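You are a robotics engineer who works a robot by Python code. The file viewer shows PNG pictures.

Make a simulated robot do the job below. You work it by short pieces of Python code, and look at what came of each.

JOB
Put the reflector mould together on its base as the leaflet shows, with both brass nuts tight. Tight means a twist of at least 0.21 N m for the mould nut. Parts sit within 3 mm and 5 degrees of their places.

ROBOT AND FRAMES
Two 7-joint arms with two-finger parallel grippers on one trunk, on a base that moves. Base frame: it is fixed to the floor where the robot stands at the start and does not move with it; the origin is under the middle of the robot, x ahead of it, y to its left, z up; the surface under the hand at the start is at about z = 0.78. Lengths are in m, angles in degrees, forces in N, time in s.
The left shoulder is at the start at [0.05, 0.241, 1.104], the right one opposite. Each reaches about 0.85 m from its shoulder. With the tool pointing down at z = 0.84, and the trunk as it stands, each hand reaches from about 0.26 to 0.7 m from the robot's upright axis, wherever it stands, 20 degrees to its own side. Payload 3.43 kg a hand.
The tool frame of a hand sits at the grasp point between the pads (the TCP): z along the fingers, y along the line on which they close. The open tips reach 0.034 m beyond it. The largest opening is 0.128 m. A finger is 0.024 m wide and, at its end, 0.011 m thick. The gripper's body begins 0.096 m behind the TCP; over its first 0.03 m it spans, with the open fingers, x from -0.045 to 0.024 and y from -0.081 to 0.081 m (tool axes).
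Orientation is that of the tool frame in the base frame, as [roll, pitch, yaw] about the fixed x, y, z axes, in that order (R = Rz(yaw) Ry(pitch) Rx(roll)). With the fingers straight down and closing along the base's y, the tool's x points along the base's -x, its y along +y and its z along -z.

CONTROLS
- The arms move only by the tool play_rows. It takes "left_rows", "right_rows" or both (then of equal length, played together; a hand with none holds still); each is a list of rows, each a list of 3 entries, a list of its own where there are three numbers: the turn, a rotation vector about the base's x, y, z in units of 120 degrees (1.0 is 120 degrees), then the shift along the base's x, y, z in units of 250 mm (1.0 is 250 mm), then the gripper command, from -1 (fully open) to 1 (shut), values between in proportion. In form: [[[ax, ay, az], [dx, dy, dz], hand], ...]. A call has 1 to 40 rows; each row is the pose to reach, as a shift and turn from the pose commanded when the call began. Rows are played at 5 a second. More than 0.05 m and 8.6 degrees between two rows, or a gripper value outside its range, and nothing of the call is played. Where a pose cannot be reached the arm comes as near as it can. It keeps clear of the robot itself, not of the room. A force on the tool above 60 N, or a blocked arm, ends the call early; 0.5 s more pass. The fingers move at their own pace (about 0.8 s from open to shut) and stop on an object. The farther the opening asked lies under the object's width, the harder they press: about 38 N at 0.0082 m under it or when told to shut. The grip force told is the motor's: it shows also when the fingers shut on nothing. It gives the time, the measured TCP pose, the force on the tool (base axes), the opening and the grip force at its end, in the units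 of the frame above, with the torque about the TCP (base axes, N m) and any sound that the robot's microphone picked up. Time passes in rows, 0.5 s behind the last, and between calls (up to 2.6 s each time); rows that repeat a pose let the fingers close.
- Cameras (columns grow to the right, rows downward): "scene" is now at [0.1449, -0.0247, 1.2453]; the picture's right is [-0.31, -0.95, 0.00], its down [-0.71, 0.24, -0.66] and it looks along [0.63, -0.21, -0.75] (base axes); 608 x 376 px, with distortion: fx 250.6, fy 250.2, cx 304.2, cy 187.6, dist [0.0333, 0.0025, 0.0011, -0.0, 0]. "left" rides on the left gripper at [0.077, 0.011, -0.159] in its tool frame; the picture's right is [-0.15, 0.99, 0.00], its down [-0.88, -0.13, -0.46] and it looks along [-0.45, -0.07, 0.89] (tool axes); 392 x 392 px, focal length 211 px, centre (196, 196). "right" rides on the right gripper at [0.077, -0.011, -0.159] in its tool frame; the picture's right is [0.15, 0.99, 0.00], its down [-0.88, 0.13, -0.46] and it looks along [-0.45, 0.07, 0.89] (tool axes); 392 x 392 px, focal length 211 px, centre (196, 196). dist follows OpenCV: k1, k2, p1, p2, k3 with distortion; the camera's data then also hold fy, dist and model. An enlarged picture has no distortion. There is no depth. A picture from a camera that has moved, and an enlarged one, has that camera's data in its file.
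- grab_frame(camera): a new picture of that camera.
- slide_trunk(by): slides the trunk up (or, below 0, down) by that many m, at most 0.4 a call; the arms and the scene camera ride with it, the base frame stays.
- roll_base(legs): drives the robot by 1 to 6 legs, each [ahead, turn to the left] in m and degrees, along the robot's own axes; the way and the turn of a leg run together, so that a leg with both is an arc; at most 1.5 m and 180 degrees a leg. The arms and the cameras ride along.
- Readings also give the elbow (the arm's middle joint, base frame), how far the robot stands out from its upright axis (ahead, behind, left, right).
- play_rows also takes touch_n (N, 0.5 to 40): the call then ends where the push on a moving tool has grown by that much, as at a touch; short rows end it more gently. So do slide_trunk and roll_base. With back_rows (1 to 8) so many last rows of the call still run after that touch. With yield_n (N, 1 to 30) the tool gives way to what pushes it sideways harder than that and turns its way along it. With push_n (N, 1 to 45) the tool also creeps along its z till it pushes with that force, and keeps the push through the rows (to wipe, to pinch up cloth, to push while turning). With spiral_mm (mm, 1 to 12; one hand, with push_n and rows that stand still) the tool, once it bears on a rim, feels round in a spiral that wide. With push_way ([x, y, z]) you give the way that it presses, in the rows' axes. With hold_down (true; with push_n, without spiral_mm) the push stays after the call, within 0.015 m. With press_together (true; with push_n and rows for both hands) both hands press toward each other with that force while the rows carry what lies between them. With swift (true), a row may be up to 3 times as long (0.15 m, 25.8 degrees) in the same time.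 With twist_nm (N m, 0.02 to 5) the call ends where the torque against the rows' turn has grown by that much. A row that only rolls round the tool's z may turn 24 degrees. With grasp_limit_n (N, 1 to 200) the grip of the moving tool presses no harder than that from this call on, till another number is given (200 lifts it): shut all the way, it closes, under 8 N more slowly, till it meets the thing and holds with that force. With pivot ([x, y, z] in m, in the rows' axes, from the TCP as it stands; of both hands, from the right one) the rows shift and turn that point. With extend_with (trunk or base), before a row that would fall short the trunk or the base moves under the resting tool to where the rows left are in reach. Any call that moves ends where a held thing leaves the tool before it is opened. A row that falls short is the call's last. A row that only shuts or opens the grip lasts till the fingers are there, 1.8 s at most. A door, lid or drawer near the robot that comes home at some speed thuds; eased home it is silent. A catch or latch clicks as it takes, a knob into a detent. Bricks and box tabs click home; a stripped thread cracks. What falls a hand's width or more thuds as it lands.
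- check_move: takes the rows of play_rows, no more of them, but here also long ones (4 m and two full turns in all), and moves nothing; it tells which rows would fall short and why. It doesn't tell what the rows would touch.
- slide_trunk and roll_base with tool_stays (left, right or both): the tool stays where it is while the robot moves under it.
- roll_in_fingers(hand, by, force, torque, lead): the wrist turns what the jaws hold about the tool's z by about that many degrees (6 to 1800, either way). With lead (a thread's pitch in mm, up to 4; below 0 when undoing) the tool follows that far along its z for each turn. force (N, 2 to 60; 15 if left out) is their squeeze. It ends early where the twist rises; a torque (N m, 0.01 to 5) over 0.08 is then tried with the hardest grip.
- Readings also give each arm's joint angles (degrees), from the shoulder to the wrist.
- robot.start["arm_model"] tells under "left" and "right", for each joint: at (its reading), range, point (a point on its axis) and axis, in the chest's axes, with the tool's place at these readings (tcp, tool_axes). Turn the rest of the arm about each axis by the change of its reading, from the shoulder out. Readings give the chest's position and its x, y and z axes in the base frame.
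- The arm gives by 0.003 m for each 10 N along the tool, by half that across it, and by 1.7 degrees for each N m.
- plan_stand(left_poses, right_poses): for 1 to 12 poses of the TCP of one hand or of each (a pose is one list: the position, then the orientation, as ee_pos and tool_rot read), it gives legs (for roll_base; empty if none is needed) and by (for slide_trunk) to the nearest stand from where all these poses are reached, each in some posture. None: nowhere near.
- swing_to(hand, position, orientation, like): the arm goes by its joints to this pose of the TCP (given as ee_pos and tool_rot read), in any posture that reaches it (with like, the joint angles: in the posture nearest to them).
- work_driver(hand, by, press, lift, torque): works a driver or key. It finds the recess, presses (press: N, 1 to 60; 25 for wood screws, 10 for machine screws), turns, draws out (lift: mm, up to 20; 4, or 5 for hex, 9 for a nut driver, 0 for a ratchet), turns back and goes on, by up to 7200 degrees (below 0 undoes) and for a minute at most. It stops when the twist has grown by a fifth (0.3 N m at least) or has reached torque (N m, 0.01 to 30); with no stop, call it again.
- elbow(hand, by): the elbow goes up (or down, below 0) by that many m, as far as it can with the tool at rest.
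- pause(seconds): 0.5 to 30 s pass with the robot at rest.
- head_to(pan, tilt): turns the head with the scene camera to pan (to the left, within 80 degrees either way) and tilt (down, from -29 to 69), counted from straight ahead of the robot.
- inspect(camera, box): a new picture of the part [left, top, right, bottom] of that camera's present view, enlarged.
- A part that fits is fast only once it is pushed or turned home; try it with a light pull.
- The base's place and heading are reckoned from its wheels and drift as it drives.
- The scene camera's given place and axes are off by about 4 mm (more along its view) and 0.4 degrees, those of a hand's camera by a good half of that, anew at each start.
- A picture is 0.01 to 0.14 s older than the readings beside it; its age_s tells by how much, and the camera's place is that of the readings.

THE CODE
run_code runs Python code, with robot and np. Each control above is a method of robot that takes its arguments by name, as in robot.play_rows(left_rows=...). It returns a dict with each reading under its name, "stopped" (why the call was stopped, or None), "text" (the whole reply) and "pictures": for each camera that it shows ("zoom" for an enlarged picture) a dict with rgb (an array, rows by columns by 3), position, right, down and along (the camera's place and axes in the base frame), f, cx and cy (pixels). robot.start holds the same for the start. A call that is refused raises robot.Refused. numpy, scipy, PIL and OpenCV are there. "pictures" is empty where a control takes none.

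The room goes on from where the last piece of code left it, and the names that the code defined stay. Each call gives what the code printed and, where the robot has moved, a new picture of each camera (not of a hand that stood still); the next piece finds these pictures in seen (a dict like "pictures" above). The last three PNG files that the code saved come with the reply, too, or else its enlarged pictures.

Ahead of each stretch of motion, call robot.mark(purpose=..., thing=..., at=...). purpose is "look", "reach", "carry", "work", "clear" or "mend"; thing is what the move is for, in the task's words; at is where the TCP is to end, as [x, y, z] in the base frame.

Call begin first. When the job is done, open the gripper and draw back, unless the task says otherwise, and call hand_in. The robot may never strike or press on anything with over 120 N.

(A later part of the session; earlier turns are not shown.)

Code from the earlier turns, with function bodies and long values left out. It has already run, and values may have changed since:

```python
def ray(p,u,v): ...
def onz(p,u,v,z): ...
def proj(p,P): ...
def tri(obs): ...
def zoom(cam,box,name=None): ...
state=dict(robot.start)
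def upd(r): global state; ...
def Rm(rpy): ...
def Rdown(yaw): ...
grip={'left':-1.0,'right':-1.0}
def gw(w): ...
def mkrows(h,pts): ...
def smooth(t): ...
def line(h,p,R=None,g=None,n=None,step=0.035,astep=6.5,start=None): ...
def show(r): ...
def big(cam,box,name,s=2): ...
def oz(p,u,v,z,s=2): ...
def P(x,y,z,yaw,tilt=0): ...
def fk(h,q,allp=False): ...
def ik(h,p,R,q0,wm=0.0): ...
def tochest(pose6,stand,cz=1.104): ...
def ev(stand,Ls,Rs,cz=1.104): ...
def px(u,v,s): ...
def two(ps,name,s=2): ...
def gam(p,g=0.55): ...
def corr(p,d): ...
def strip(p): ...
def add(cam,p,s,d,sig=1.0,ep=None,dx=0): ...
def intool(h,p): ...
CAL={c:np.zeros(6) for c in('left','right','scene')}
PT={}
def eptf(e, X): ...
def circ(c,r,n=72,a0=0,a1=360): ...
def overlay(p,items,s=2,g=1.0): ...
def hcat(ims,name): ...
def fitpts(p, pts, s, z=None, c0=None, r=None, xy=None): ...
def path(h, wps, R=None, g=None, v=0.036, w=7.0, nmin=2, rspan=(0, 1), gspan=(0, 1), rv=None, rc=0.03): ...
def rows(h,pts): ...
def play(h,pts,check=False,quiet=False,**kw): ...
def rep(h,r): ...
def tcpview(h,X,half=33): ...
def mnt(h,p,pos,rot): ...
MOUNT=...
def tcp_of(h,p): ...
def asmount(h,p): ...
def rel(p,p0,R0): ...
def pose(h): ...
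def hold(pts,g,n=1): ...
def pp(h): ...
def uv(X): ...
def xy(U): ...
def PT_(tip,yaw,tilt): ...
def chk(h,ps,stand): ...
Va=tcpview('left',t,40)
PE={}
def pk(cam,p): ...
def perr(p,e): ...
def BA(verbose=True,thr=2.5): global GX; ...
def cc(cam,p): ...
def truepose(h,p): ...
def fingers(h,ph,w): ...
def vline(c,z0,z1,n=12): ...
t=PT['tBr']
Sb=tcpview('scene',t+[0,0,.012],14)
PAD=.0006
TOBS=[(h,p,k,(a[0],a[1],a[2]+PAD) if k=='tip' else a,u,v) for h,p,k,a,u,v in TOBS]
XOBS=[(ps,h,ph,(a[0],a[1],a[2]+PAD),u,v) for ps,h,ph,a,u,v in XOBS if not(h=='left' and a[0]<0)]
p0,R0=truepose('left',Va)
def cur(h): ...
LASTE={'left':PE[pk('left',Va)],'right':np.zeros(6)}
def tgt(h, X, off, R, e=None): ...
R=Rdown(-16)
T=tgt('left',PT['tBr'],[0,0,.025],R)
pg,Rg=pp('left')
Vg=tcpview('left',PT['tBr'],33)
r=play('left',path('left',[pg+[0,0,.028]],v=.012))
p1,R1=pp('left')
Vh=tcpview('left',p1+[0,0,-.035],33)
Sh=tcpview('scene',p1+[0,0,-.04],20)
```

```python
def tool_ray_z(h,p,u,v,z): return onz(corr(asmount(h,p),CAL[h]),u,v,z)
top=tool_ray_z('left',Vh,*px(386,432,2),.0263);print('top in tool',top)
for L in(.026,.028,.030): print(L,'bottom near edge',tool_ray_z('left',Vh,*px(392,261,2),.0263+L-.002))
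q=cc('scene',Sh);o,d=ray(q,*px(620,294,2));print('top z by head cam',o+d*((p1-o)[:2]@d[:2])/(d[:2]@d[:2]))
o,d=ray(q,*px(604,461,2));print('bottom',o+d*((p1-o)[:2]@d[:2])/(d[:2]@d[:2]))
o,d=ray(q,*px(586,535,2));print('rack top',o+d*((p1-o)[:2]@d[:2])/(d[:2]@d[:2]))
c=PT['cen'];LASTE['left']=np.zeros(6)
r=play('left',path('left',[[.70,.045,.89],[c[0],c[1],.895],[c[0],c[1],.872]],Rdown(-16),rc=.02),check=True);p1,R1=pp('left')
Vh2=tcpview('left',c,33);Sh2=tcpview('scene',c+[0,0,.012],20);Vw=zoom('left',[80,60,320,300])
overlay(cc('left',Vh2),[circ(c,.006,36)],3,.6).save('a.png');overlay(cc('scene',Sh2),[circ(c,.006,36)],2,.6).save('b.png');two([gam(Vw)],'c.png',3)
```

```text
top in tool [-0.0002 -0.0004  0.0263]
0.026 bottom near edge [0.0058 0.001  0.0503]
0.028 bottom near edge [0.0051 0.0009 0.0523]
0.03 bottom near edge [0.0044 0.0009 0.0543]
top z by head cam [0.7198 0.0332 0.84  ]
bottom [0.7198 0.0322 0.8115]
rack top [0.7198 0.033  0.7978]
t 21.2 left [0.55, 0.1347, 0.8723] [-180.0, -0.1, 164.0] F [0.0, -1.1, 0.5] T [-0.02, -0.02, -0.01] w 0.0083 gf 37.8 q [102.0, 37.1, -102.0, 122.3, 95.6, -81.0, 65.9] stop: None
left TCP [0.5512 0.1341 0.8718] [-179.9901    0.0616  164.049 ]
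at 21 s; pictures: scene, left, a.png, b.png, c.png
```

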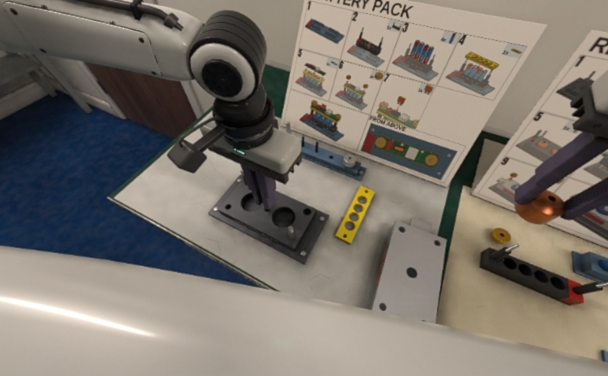

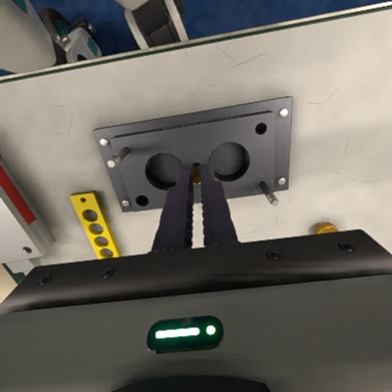

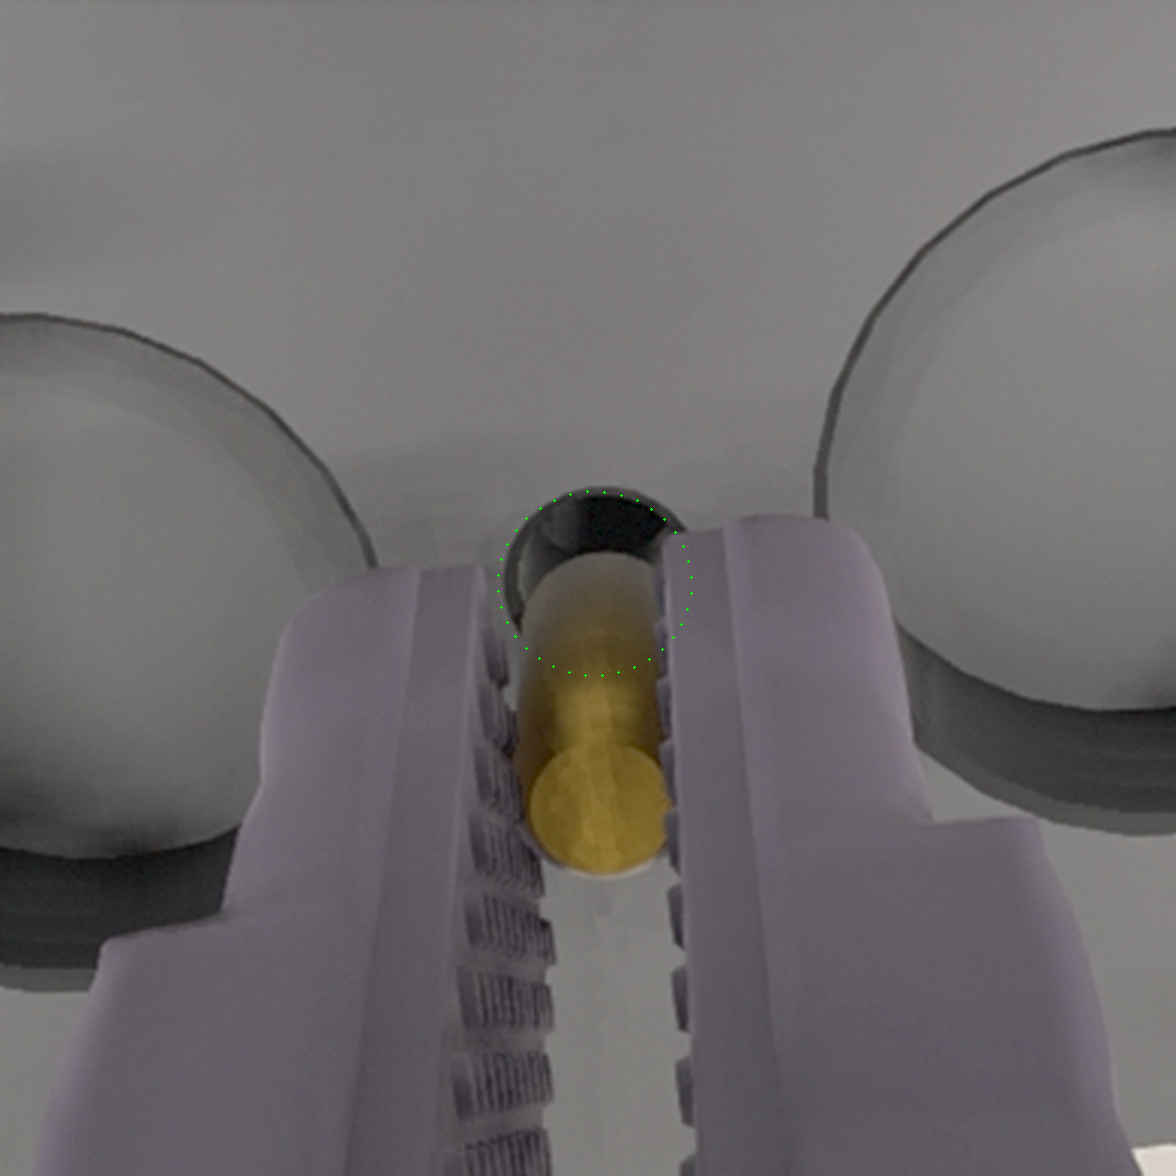

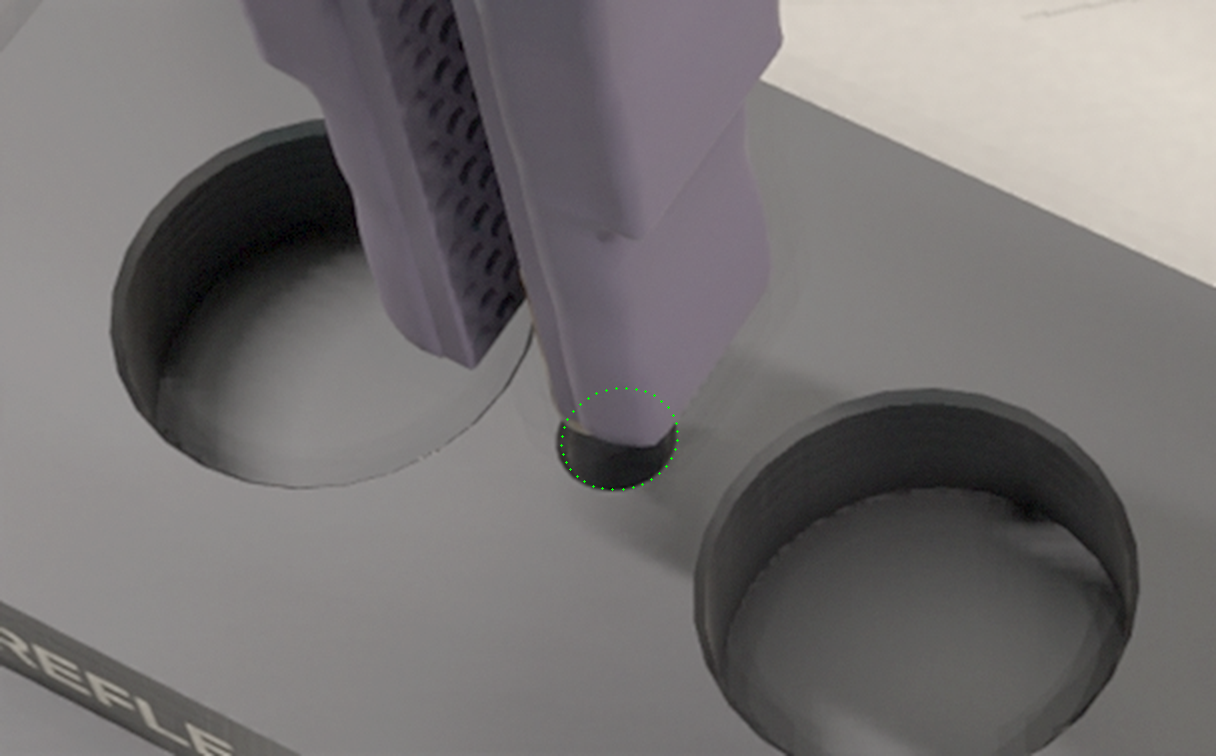

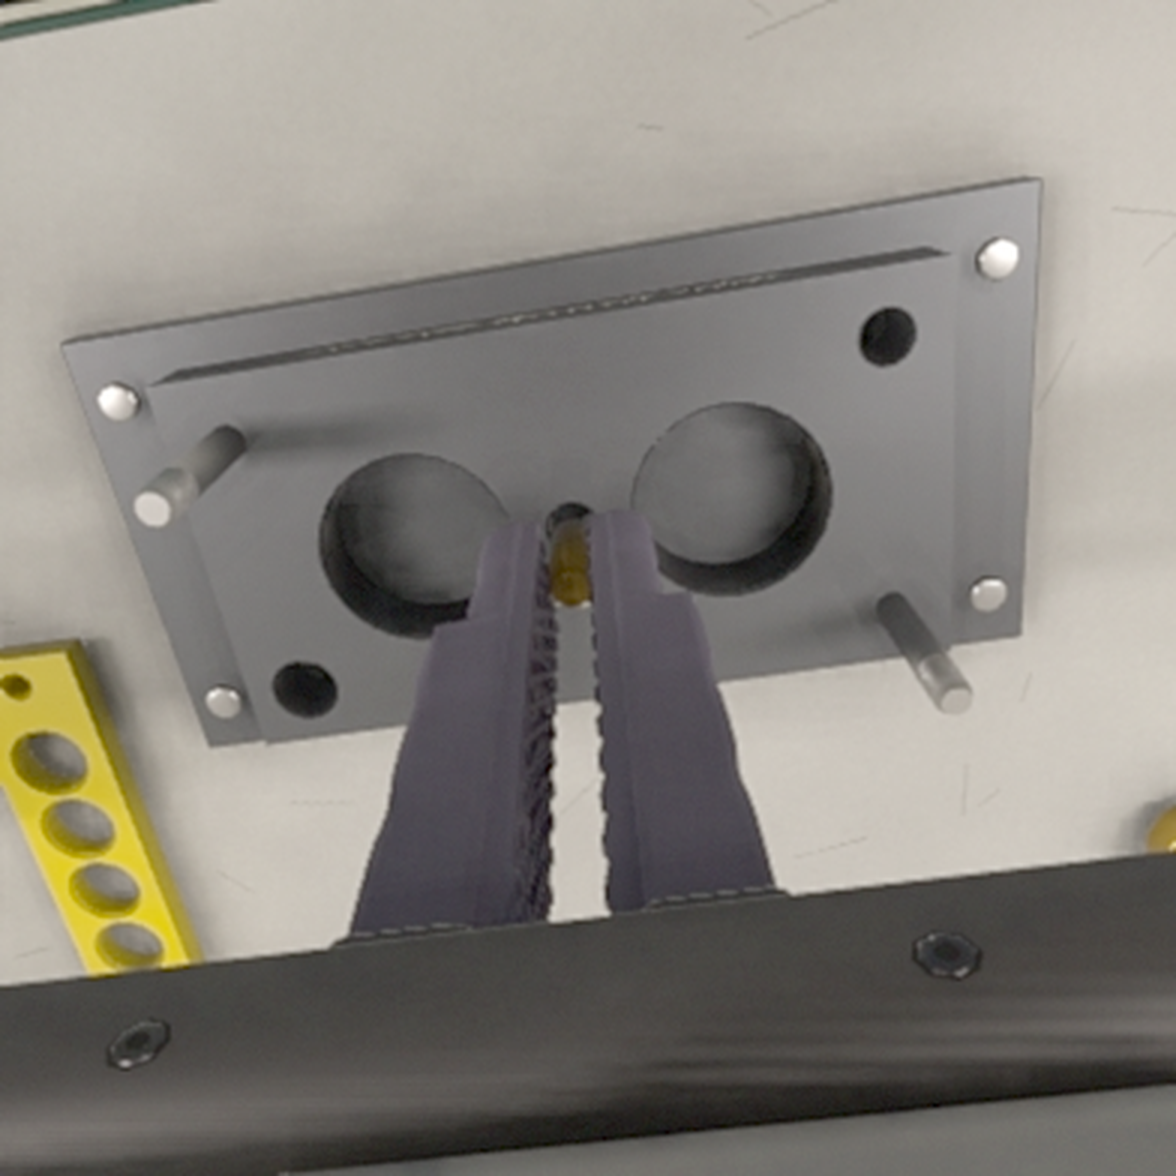

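```python
add('left',Vw,3,dict(thin=(887,336),thick=(305,689),pl=(731,499),pr=(420,546),sBL=(956,697),sFR=(151,508),scFL=(998,257),scBL=(989,594),scBR=(223,702),scFR=(117,401),y1=(51,763)),.6)
add('left',Vh2,3,dict(cen=(599,580)),1.)
add('scene',Sh2,2,dict(cen=(617,440)))
hw=state['left_width']/2+PAD
BA()
for n in('cen','pl','pr','thin','thick','sBL','sFR'): print(n,PT[n])
p0,R0=truepose('left',Vh2);LASTE['left']=PE[pk('left',Vh2)];print(LASTE['left'][:3]*1000,'hole in tool',R0.inv().apply(PT['cen']-p0))
R=Rdown(-16);T=tgt('left',PT['cen'],[0,0,.0563],R);print(T)
robot.mark(purpose='work',thing='brass pin',at=[T[0],T[1],T[2]-.021])
pts=path('left',[T+[0,0,.002],T-[0,0,.0225]],R,v=.005,rc=.002,rspan=(0,.2))
r=play('left',pts,touch_n=6);p1,R1=pp('left');print('depth',T[2]-p1[2])
Vi=tcpview('left',c,33);Si=tcpview('scene',c+[0,0,.005],20);two([gam(Vi),gam(Si)],'a.png')
```

```text
left [-0.2472  0.2975  0.3558] [ 0.155  -0.0078 -0.0674]
right [-1.417   0.7662  7.7739] [-0.0254 -0.2747 -0.1812]
scene [ 1.8473  0.8035 -6.222 ] [-0.2103  0.2544 -0.3957]
rms 0.33897220363284697 [ 0.0116  0.034   0.0226 -0.1042  0.0294  0.0535]
cen [0.5515 0.1335 0.8089]
pl [0.5606 0.1685 0.8081]
pr [0.5417 0.0992 0.8078]
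thin [0.5406 0.2104 0.8083]
thick [0.5623 0.057  0.809 ]
sBL [0.6006 0.194  0.8531]
sFR [0.5026 0.0733 0.8548]
[ 0.157  -0.2637  0.2427] hole in tool [-0.0001 -0.0002  0.0632]
[0.5513 0.1338 0.8649]
t 22.8 left [0.5502, 0.1335, 0.8607] [-179.9, 0.0, 164.0] F [0.6, 1.0, 0.0] T [0.06, 0.0, -0.02] w 0.0083 gf 37.6 q [100.6, 36.8, -102.7, 122.2, 93.8, -80.1, 66.2] stop: stopped in row 6 (left hand): the force on the tool changed by as much as was asked; the commanded pose now lies on the row's line, as far along as the tool got
   > stopped in row 6 (left hand): the force on the tool changed by as much as was asked; the commanded pose now lies on the row's line, as far along as the tool got
left TCP [0.5521 0.132  0.86  ] [-179.915     0.1496  164.136 ]
depth 0.004898149146341457
at 23 s; pictures: scene, left, a.png
```

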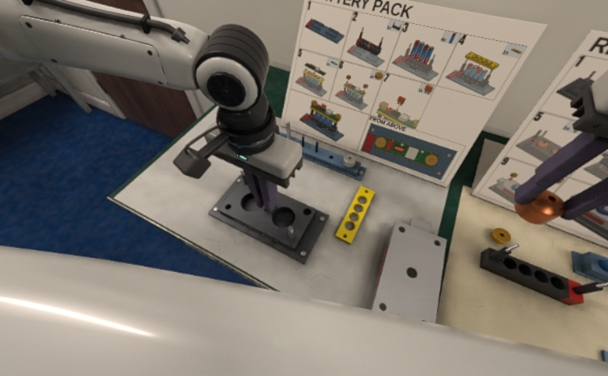

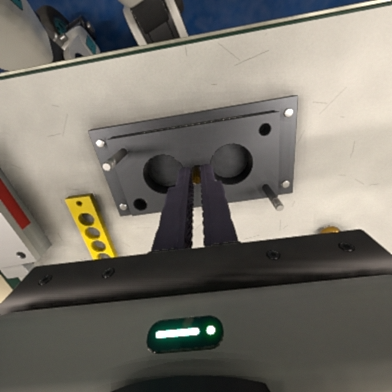

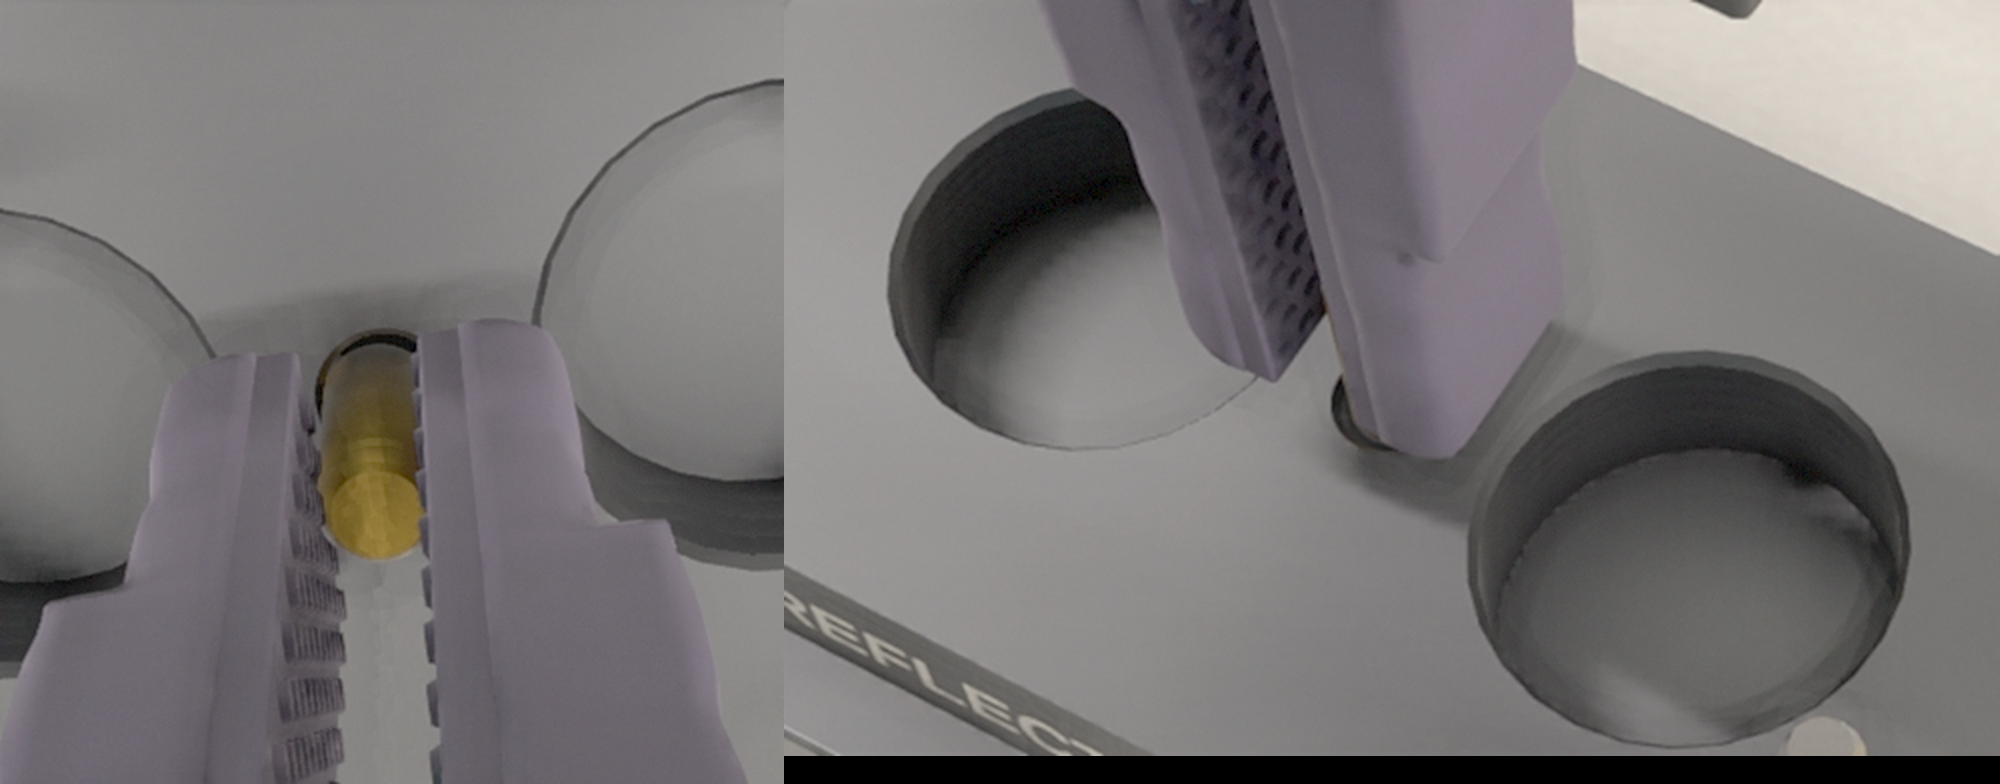

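```python
print('top in tool',tool_ray_z('left',Vi,*px(376,513,2),.0263),'before',tool_ray_z('left',Vh2,*px(600,806,3),.0263))
Vw2=zoom('left',[80,60,320,300]);two([gam(Vw2)],'c.png',3)
Vz=tcpview('left',c,16);two([gam(Vz)],'a.png',3)
```

```text
top in tool [-0.     -0.0002  0.0263] before [-0.0001 -0.0002  0.0263]
at 23 s; pictures: c.png, a.png
```

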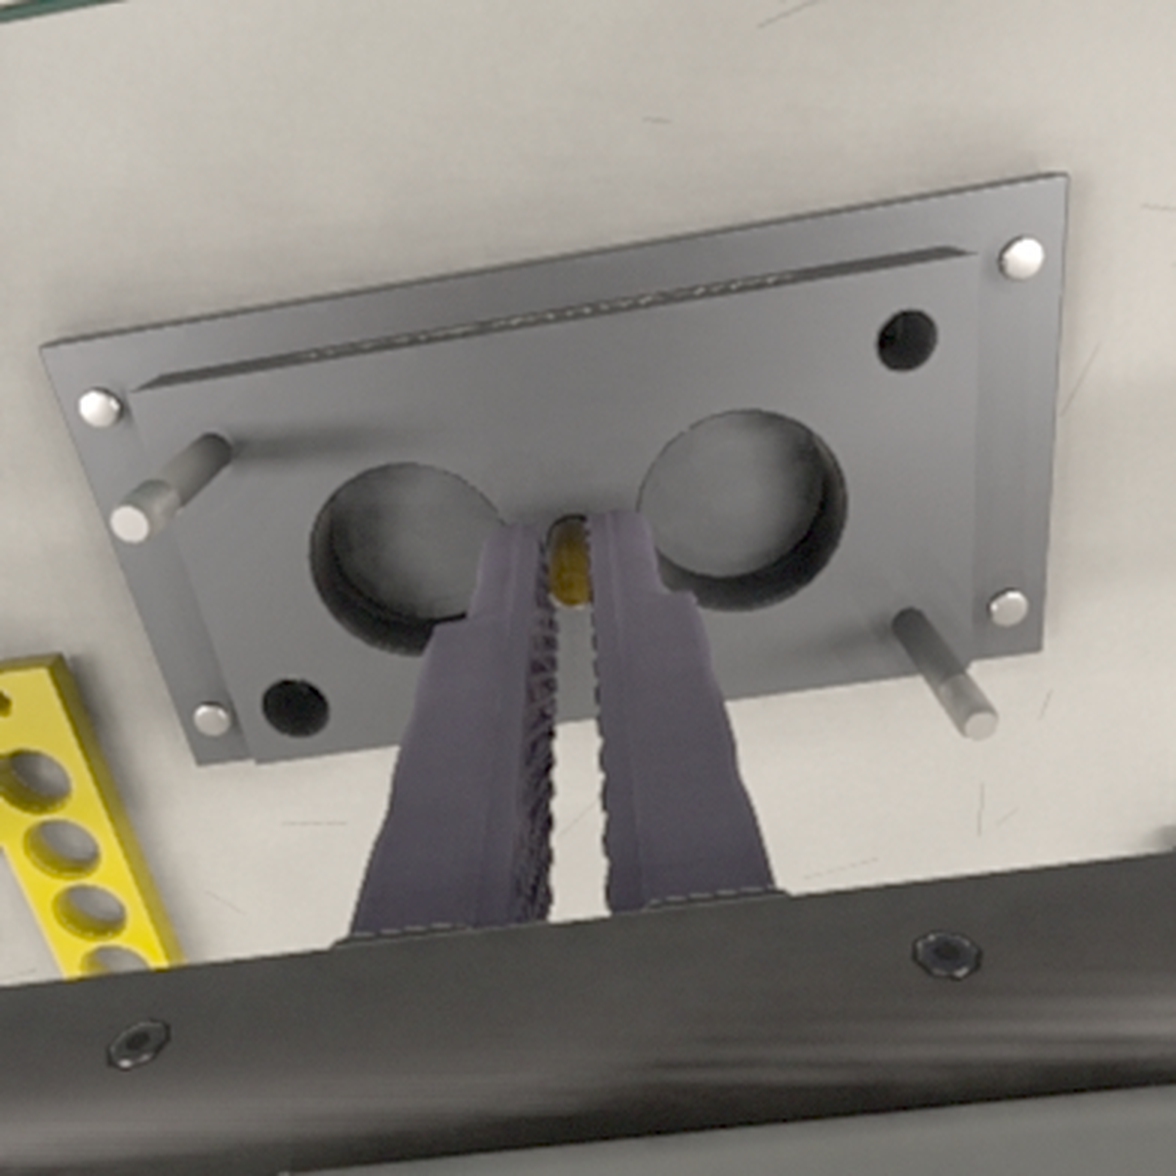

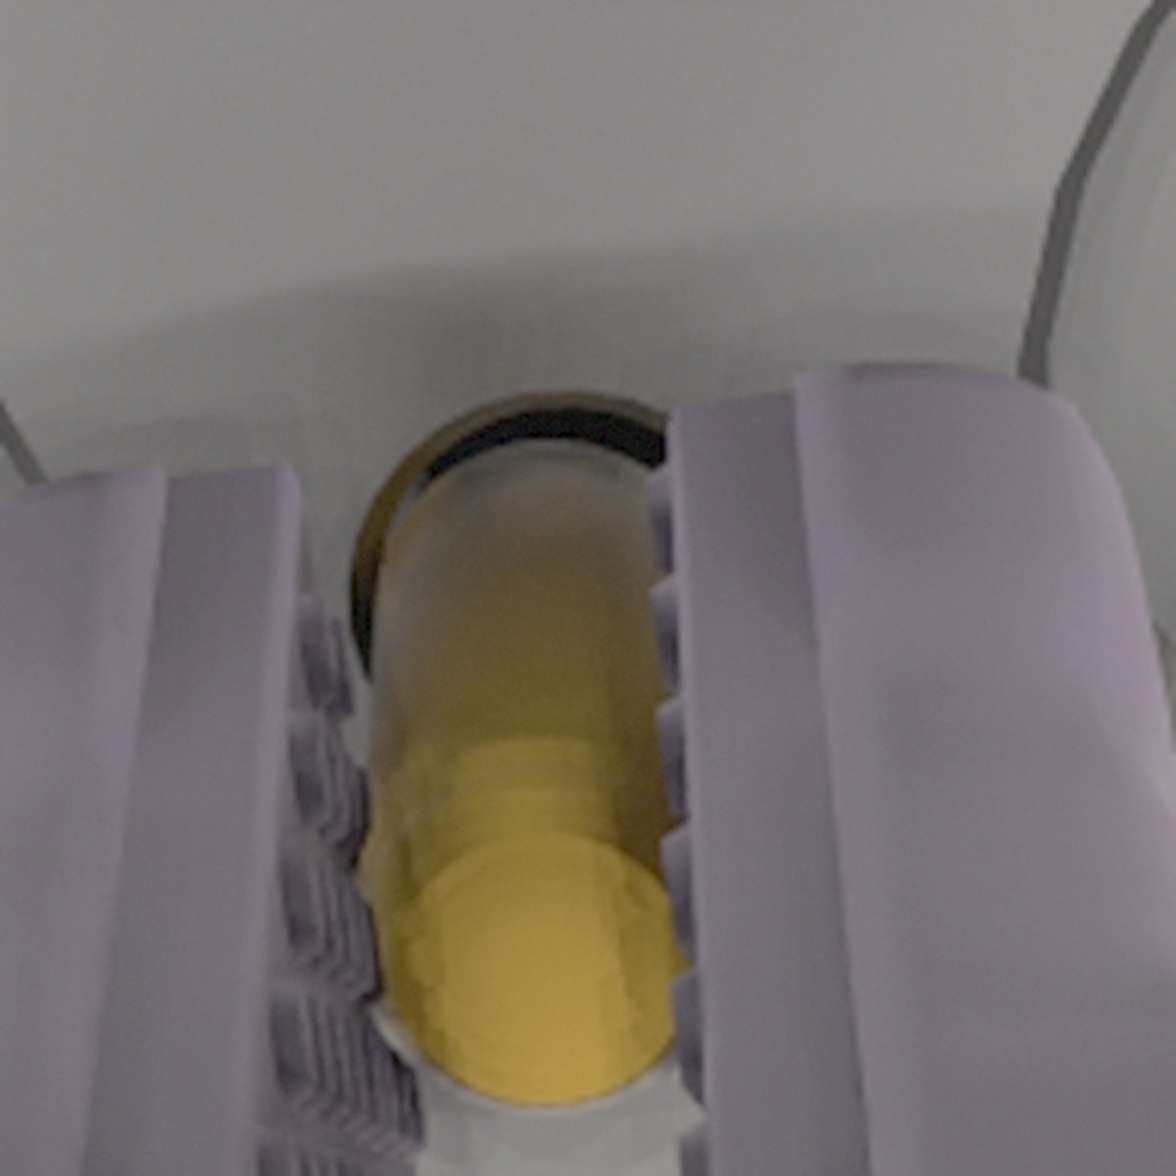

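```python
add('left',Vw2,3,dict(thin=(906,340),thick=(295,708),pl=(742,510),pr=(414,559),sBL=(981,724),sFR=(129,523),scFL=(1021,257),scBL=(1009,608),scBR=(211,718),scFR=(99,407)),.6)
BA(False)
p0,R0=truepose('left',Vw2);print(PE[pk('left',Vw2)][:3]*1000,p0,'hole in tool',R0.inv().apply(PT['cen']-p0))
q=cc('left',Vz)
print(fitpts(q,[(350,600),(385,485),(450,420),(550,392),(640,405)],3,z=PT['cen'][2],c0=PT['cen']))
print(fitpts(q,[(430,468),(480,425),(560,408),(650,428)],3,z=PT['cen'][2]-.001,c0=PT['cen'],r=.0051))
for zz in(.050,.052,.054):
  qq=corr(asmount('left',Vz),CAL['left']);print(zz,fitpts(qq,[(378,590),(405,510),(470,457),(550,440),(640,462)],3,z=zz,c0=[0,0,zz],r=.0048))
```

```text
[0.0127 0.5319 0.442 ] [0.5522 0.1327 0.8605] hole in tool [0.001  0.0005 0.0517]
(array([0.5518, 0.1334, 0.8088]), np.float64(0.006099892364859795), np.float64(4.770154011033388e-05))
(array([0.5517, 0.1335, 0.8078]), 0.0051, np.float64(6.485235370989016e-05))
0.05 (array([0.0012, 0.0003, 0.05  ]), 0.0048, np.float64(6.934183754736967e-05))
0.052 (array([0.0005, 0.0001, 0.052 ]), 0.0048, np.float64(8.786818725850347e-05))
0.054 (array([-0.0001,  0.    ,  0.054 ]), 0.0048, np.float64(0.00010686204193844067))
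at 23 s; pictures: none, as the robot has not moved
```

```python
def truemove(h,pic,X,off,R):
    # shift needed so that tool point off comes on X, from the fitted true pose of that picture
    p0,R0=truepose(h,pic);return (np.array(X)-R.apply(off))-p0
d=truemove('left',Vw2,[.5516,.1335,.8088],[0,0,.0563],R);print(d)
p1,R1=pose('left');dz=0.8440-p0[2]
pts=path('left',[p1+[d[0],d[1],-.001],p1+[d[0],d[1],dz]],R,v=.004,rc=.001,rspan=(0,.2))
r=play('left',pts,touch_n=12);p2,R2=pp('left');print('went',p2-p1)
Vi=tcpview('left',c,25);Si=tcpview('scene',c+[0,0,.005],20);two([gam(Vi),gam(Si)],'a.png')
```

```text
[-0.0006  0.0008  0.0046]
t 24.3 left [0.5492, 0.1346, 0.844] [-179.8, -0.1, 163.6] F [0.7, 0.0, 0.7] T [0.03, -0.04, 0.0] w 0.0083 gf 37.5 q [98.6, 36.7, -103.9, 122.0, 91.4, -78.8, 65.9] stop: None
left TCP [0.5518 0.1345 0.844 ] [-179.8956   -0.0433  163.779 ]
went [-0.0003  0.0025 -0.0161]
at 24 s; pictures: scene, left, a.png
```

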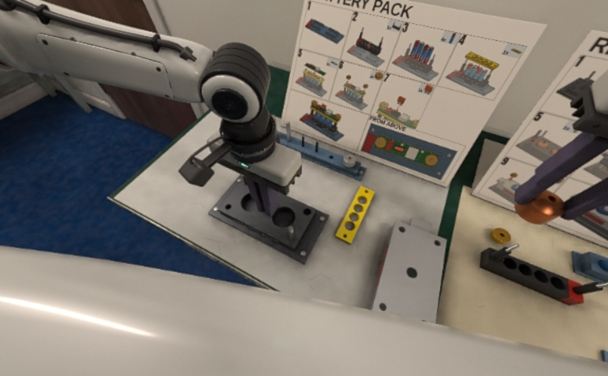

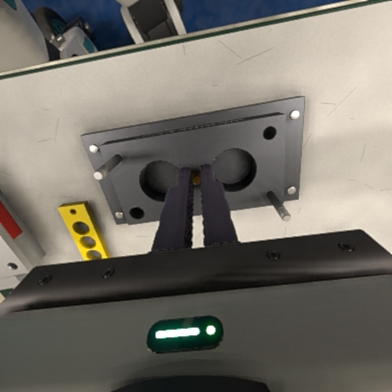

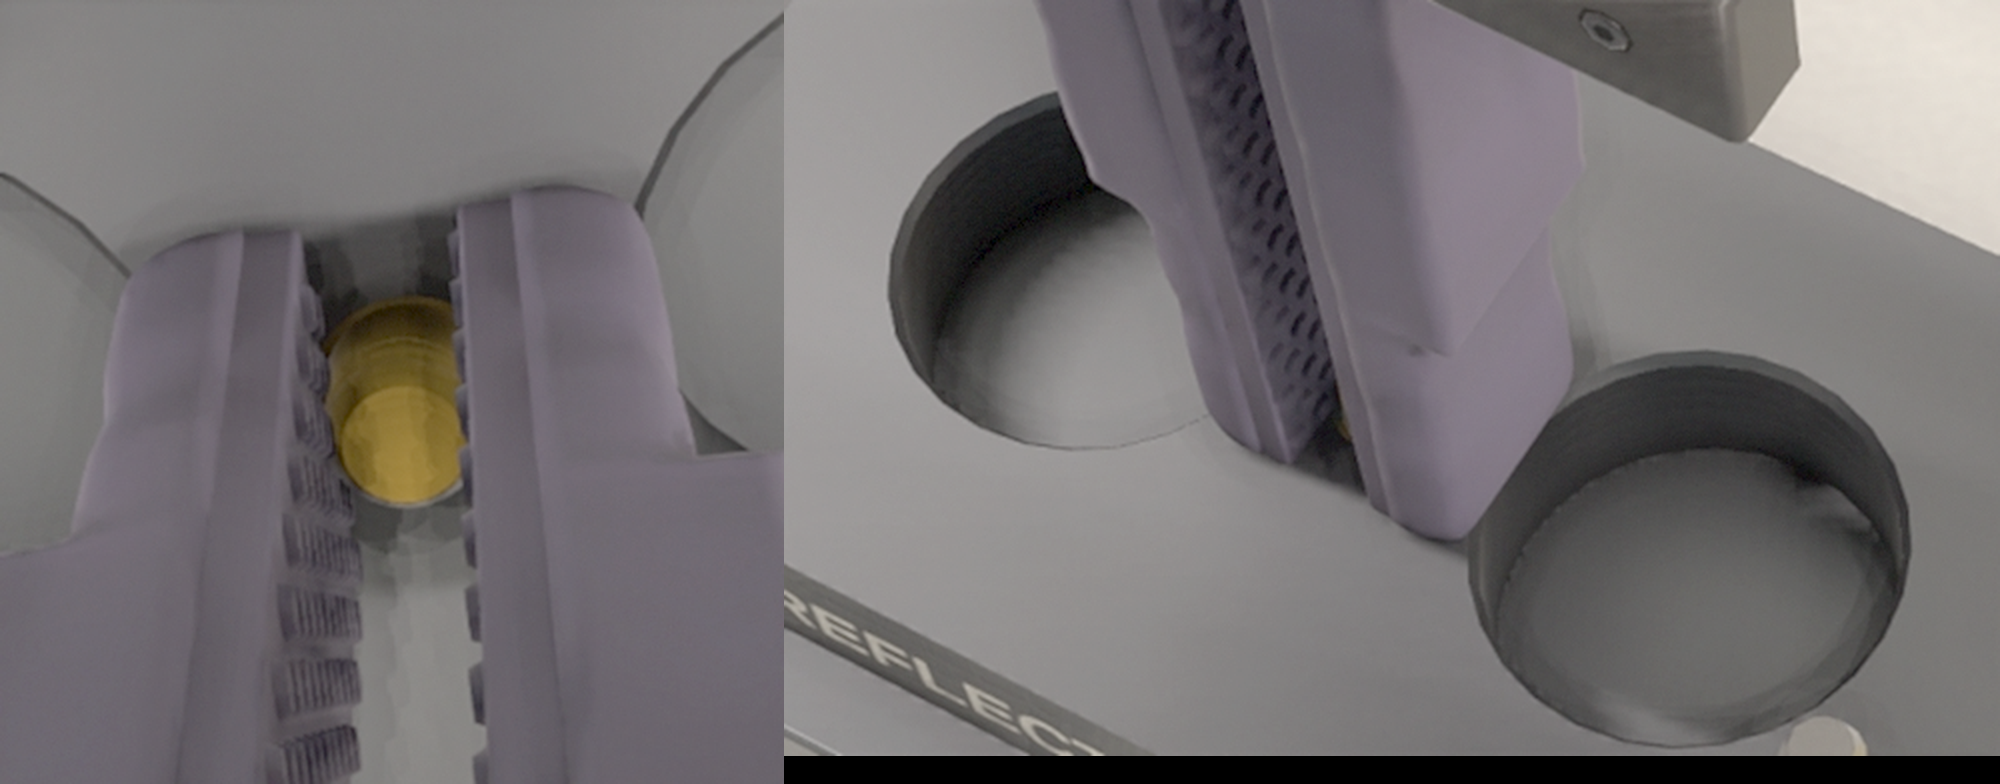

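```python
def opn(h,w,n=1):
    p,R=pose(h);return [(p,R,gw(w))]*n
def after(h,pre,*a,**k):
    g0=grip[h];grip[h]=pre[-1][2];pts=path(h,*a,**k);grip[h]=g0;return pre+pts
robot.mark(purpose='clear',thing='brass pin',at=[.66,.36,.94])
p,R=pose('left')
pts=after('left',opn('left',.020),[p+[0,0,.085],[.66,.36,.94]],Rdown(-16),rc=.03)
r=play('left',pts,check=True)
Sx=tcpview('scene',PT['cen'],24);q=cc('scene',Sx)
overlay(q,[circ(PT['cen']+[0,0,.008],.0035,24),circ(PT['cen'],.006,24)],2,.7).save('a.png')
```

```text
t 28.0 left [0.6583, 0.358, 0.9393] [-179.8, -0.2, 163.6] F [-0.3, -0.4, 0.0] T [0.03, 0.0, 0.01] w 0.0204 gf 0.1 q [106.1, 59.7, -98.5, 95.5, 98.8, -94.8, 17.2] stop: None
at 28 s; pictures: scene, left, a.png
```

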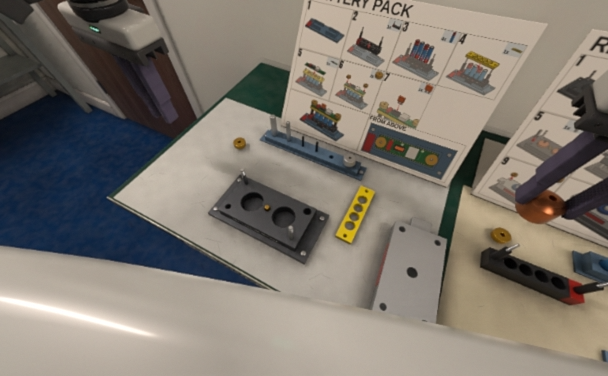

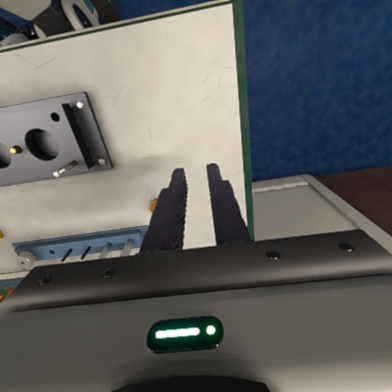

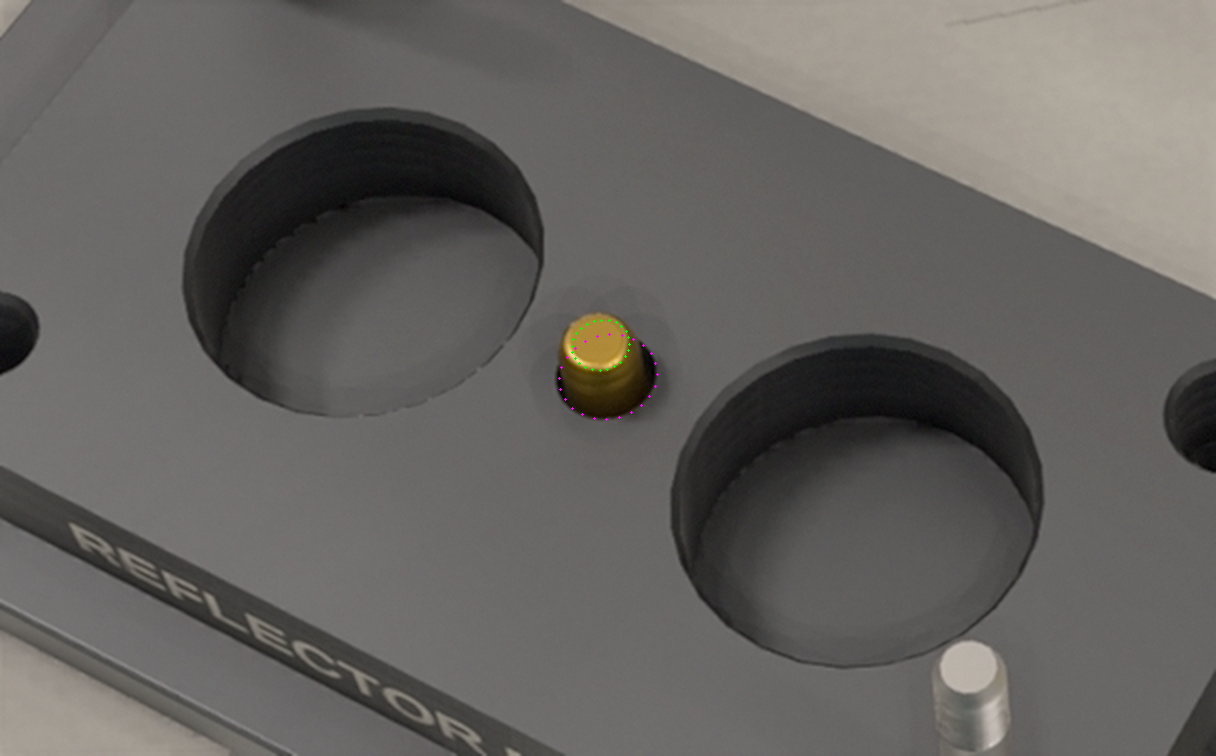

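```python
c=PT['pl'].copy();c[2]=.8086
robot.mark(purpose='carry',thing='copper core',at=[c[0],c[1],.8435])
R=Rdown(44)
r=play('right',path('right',[[c[0],c[1]-.005,.935],[c[0],c[1],.872]],R,rc=.035,rspan=(0,.85)),check=True);p1,R1=pp('right')
Vc2=zoom('right',[150,125,245,220]);Vw=zoom('right',[40,20,330,310]);Sx=tcpview('scene',c+[0,0,.015],26)
overlay(cc('right',Vc2),[circ(c,.0225)],3,.6).save('a.png');two([gam(Vw)],'b.png',3);overlay(cc('scene',Sx),[circ(c,.0225)],2,.6).save('c.png')
```

```text
t 31.9 right [0.5604, 0.1686, 0.8709] [179.9, 0.0, -135.9] F [1.1, -0.3, -3.4] T [0.0, -0.02, 0.02] w 0.0411 gf 38.0 q [89.1, -14.3, -88.5, 75.4, -91.1, 91.4, -132.5] stop: None
right TCP [0.5598 0.1694 0.8713] [ 179.7892   -0.1186 -136.0831]
at 32 s; pictures: scene, right, a.png, b.png, c.png
```

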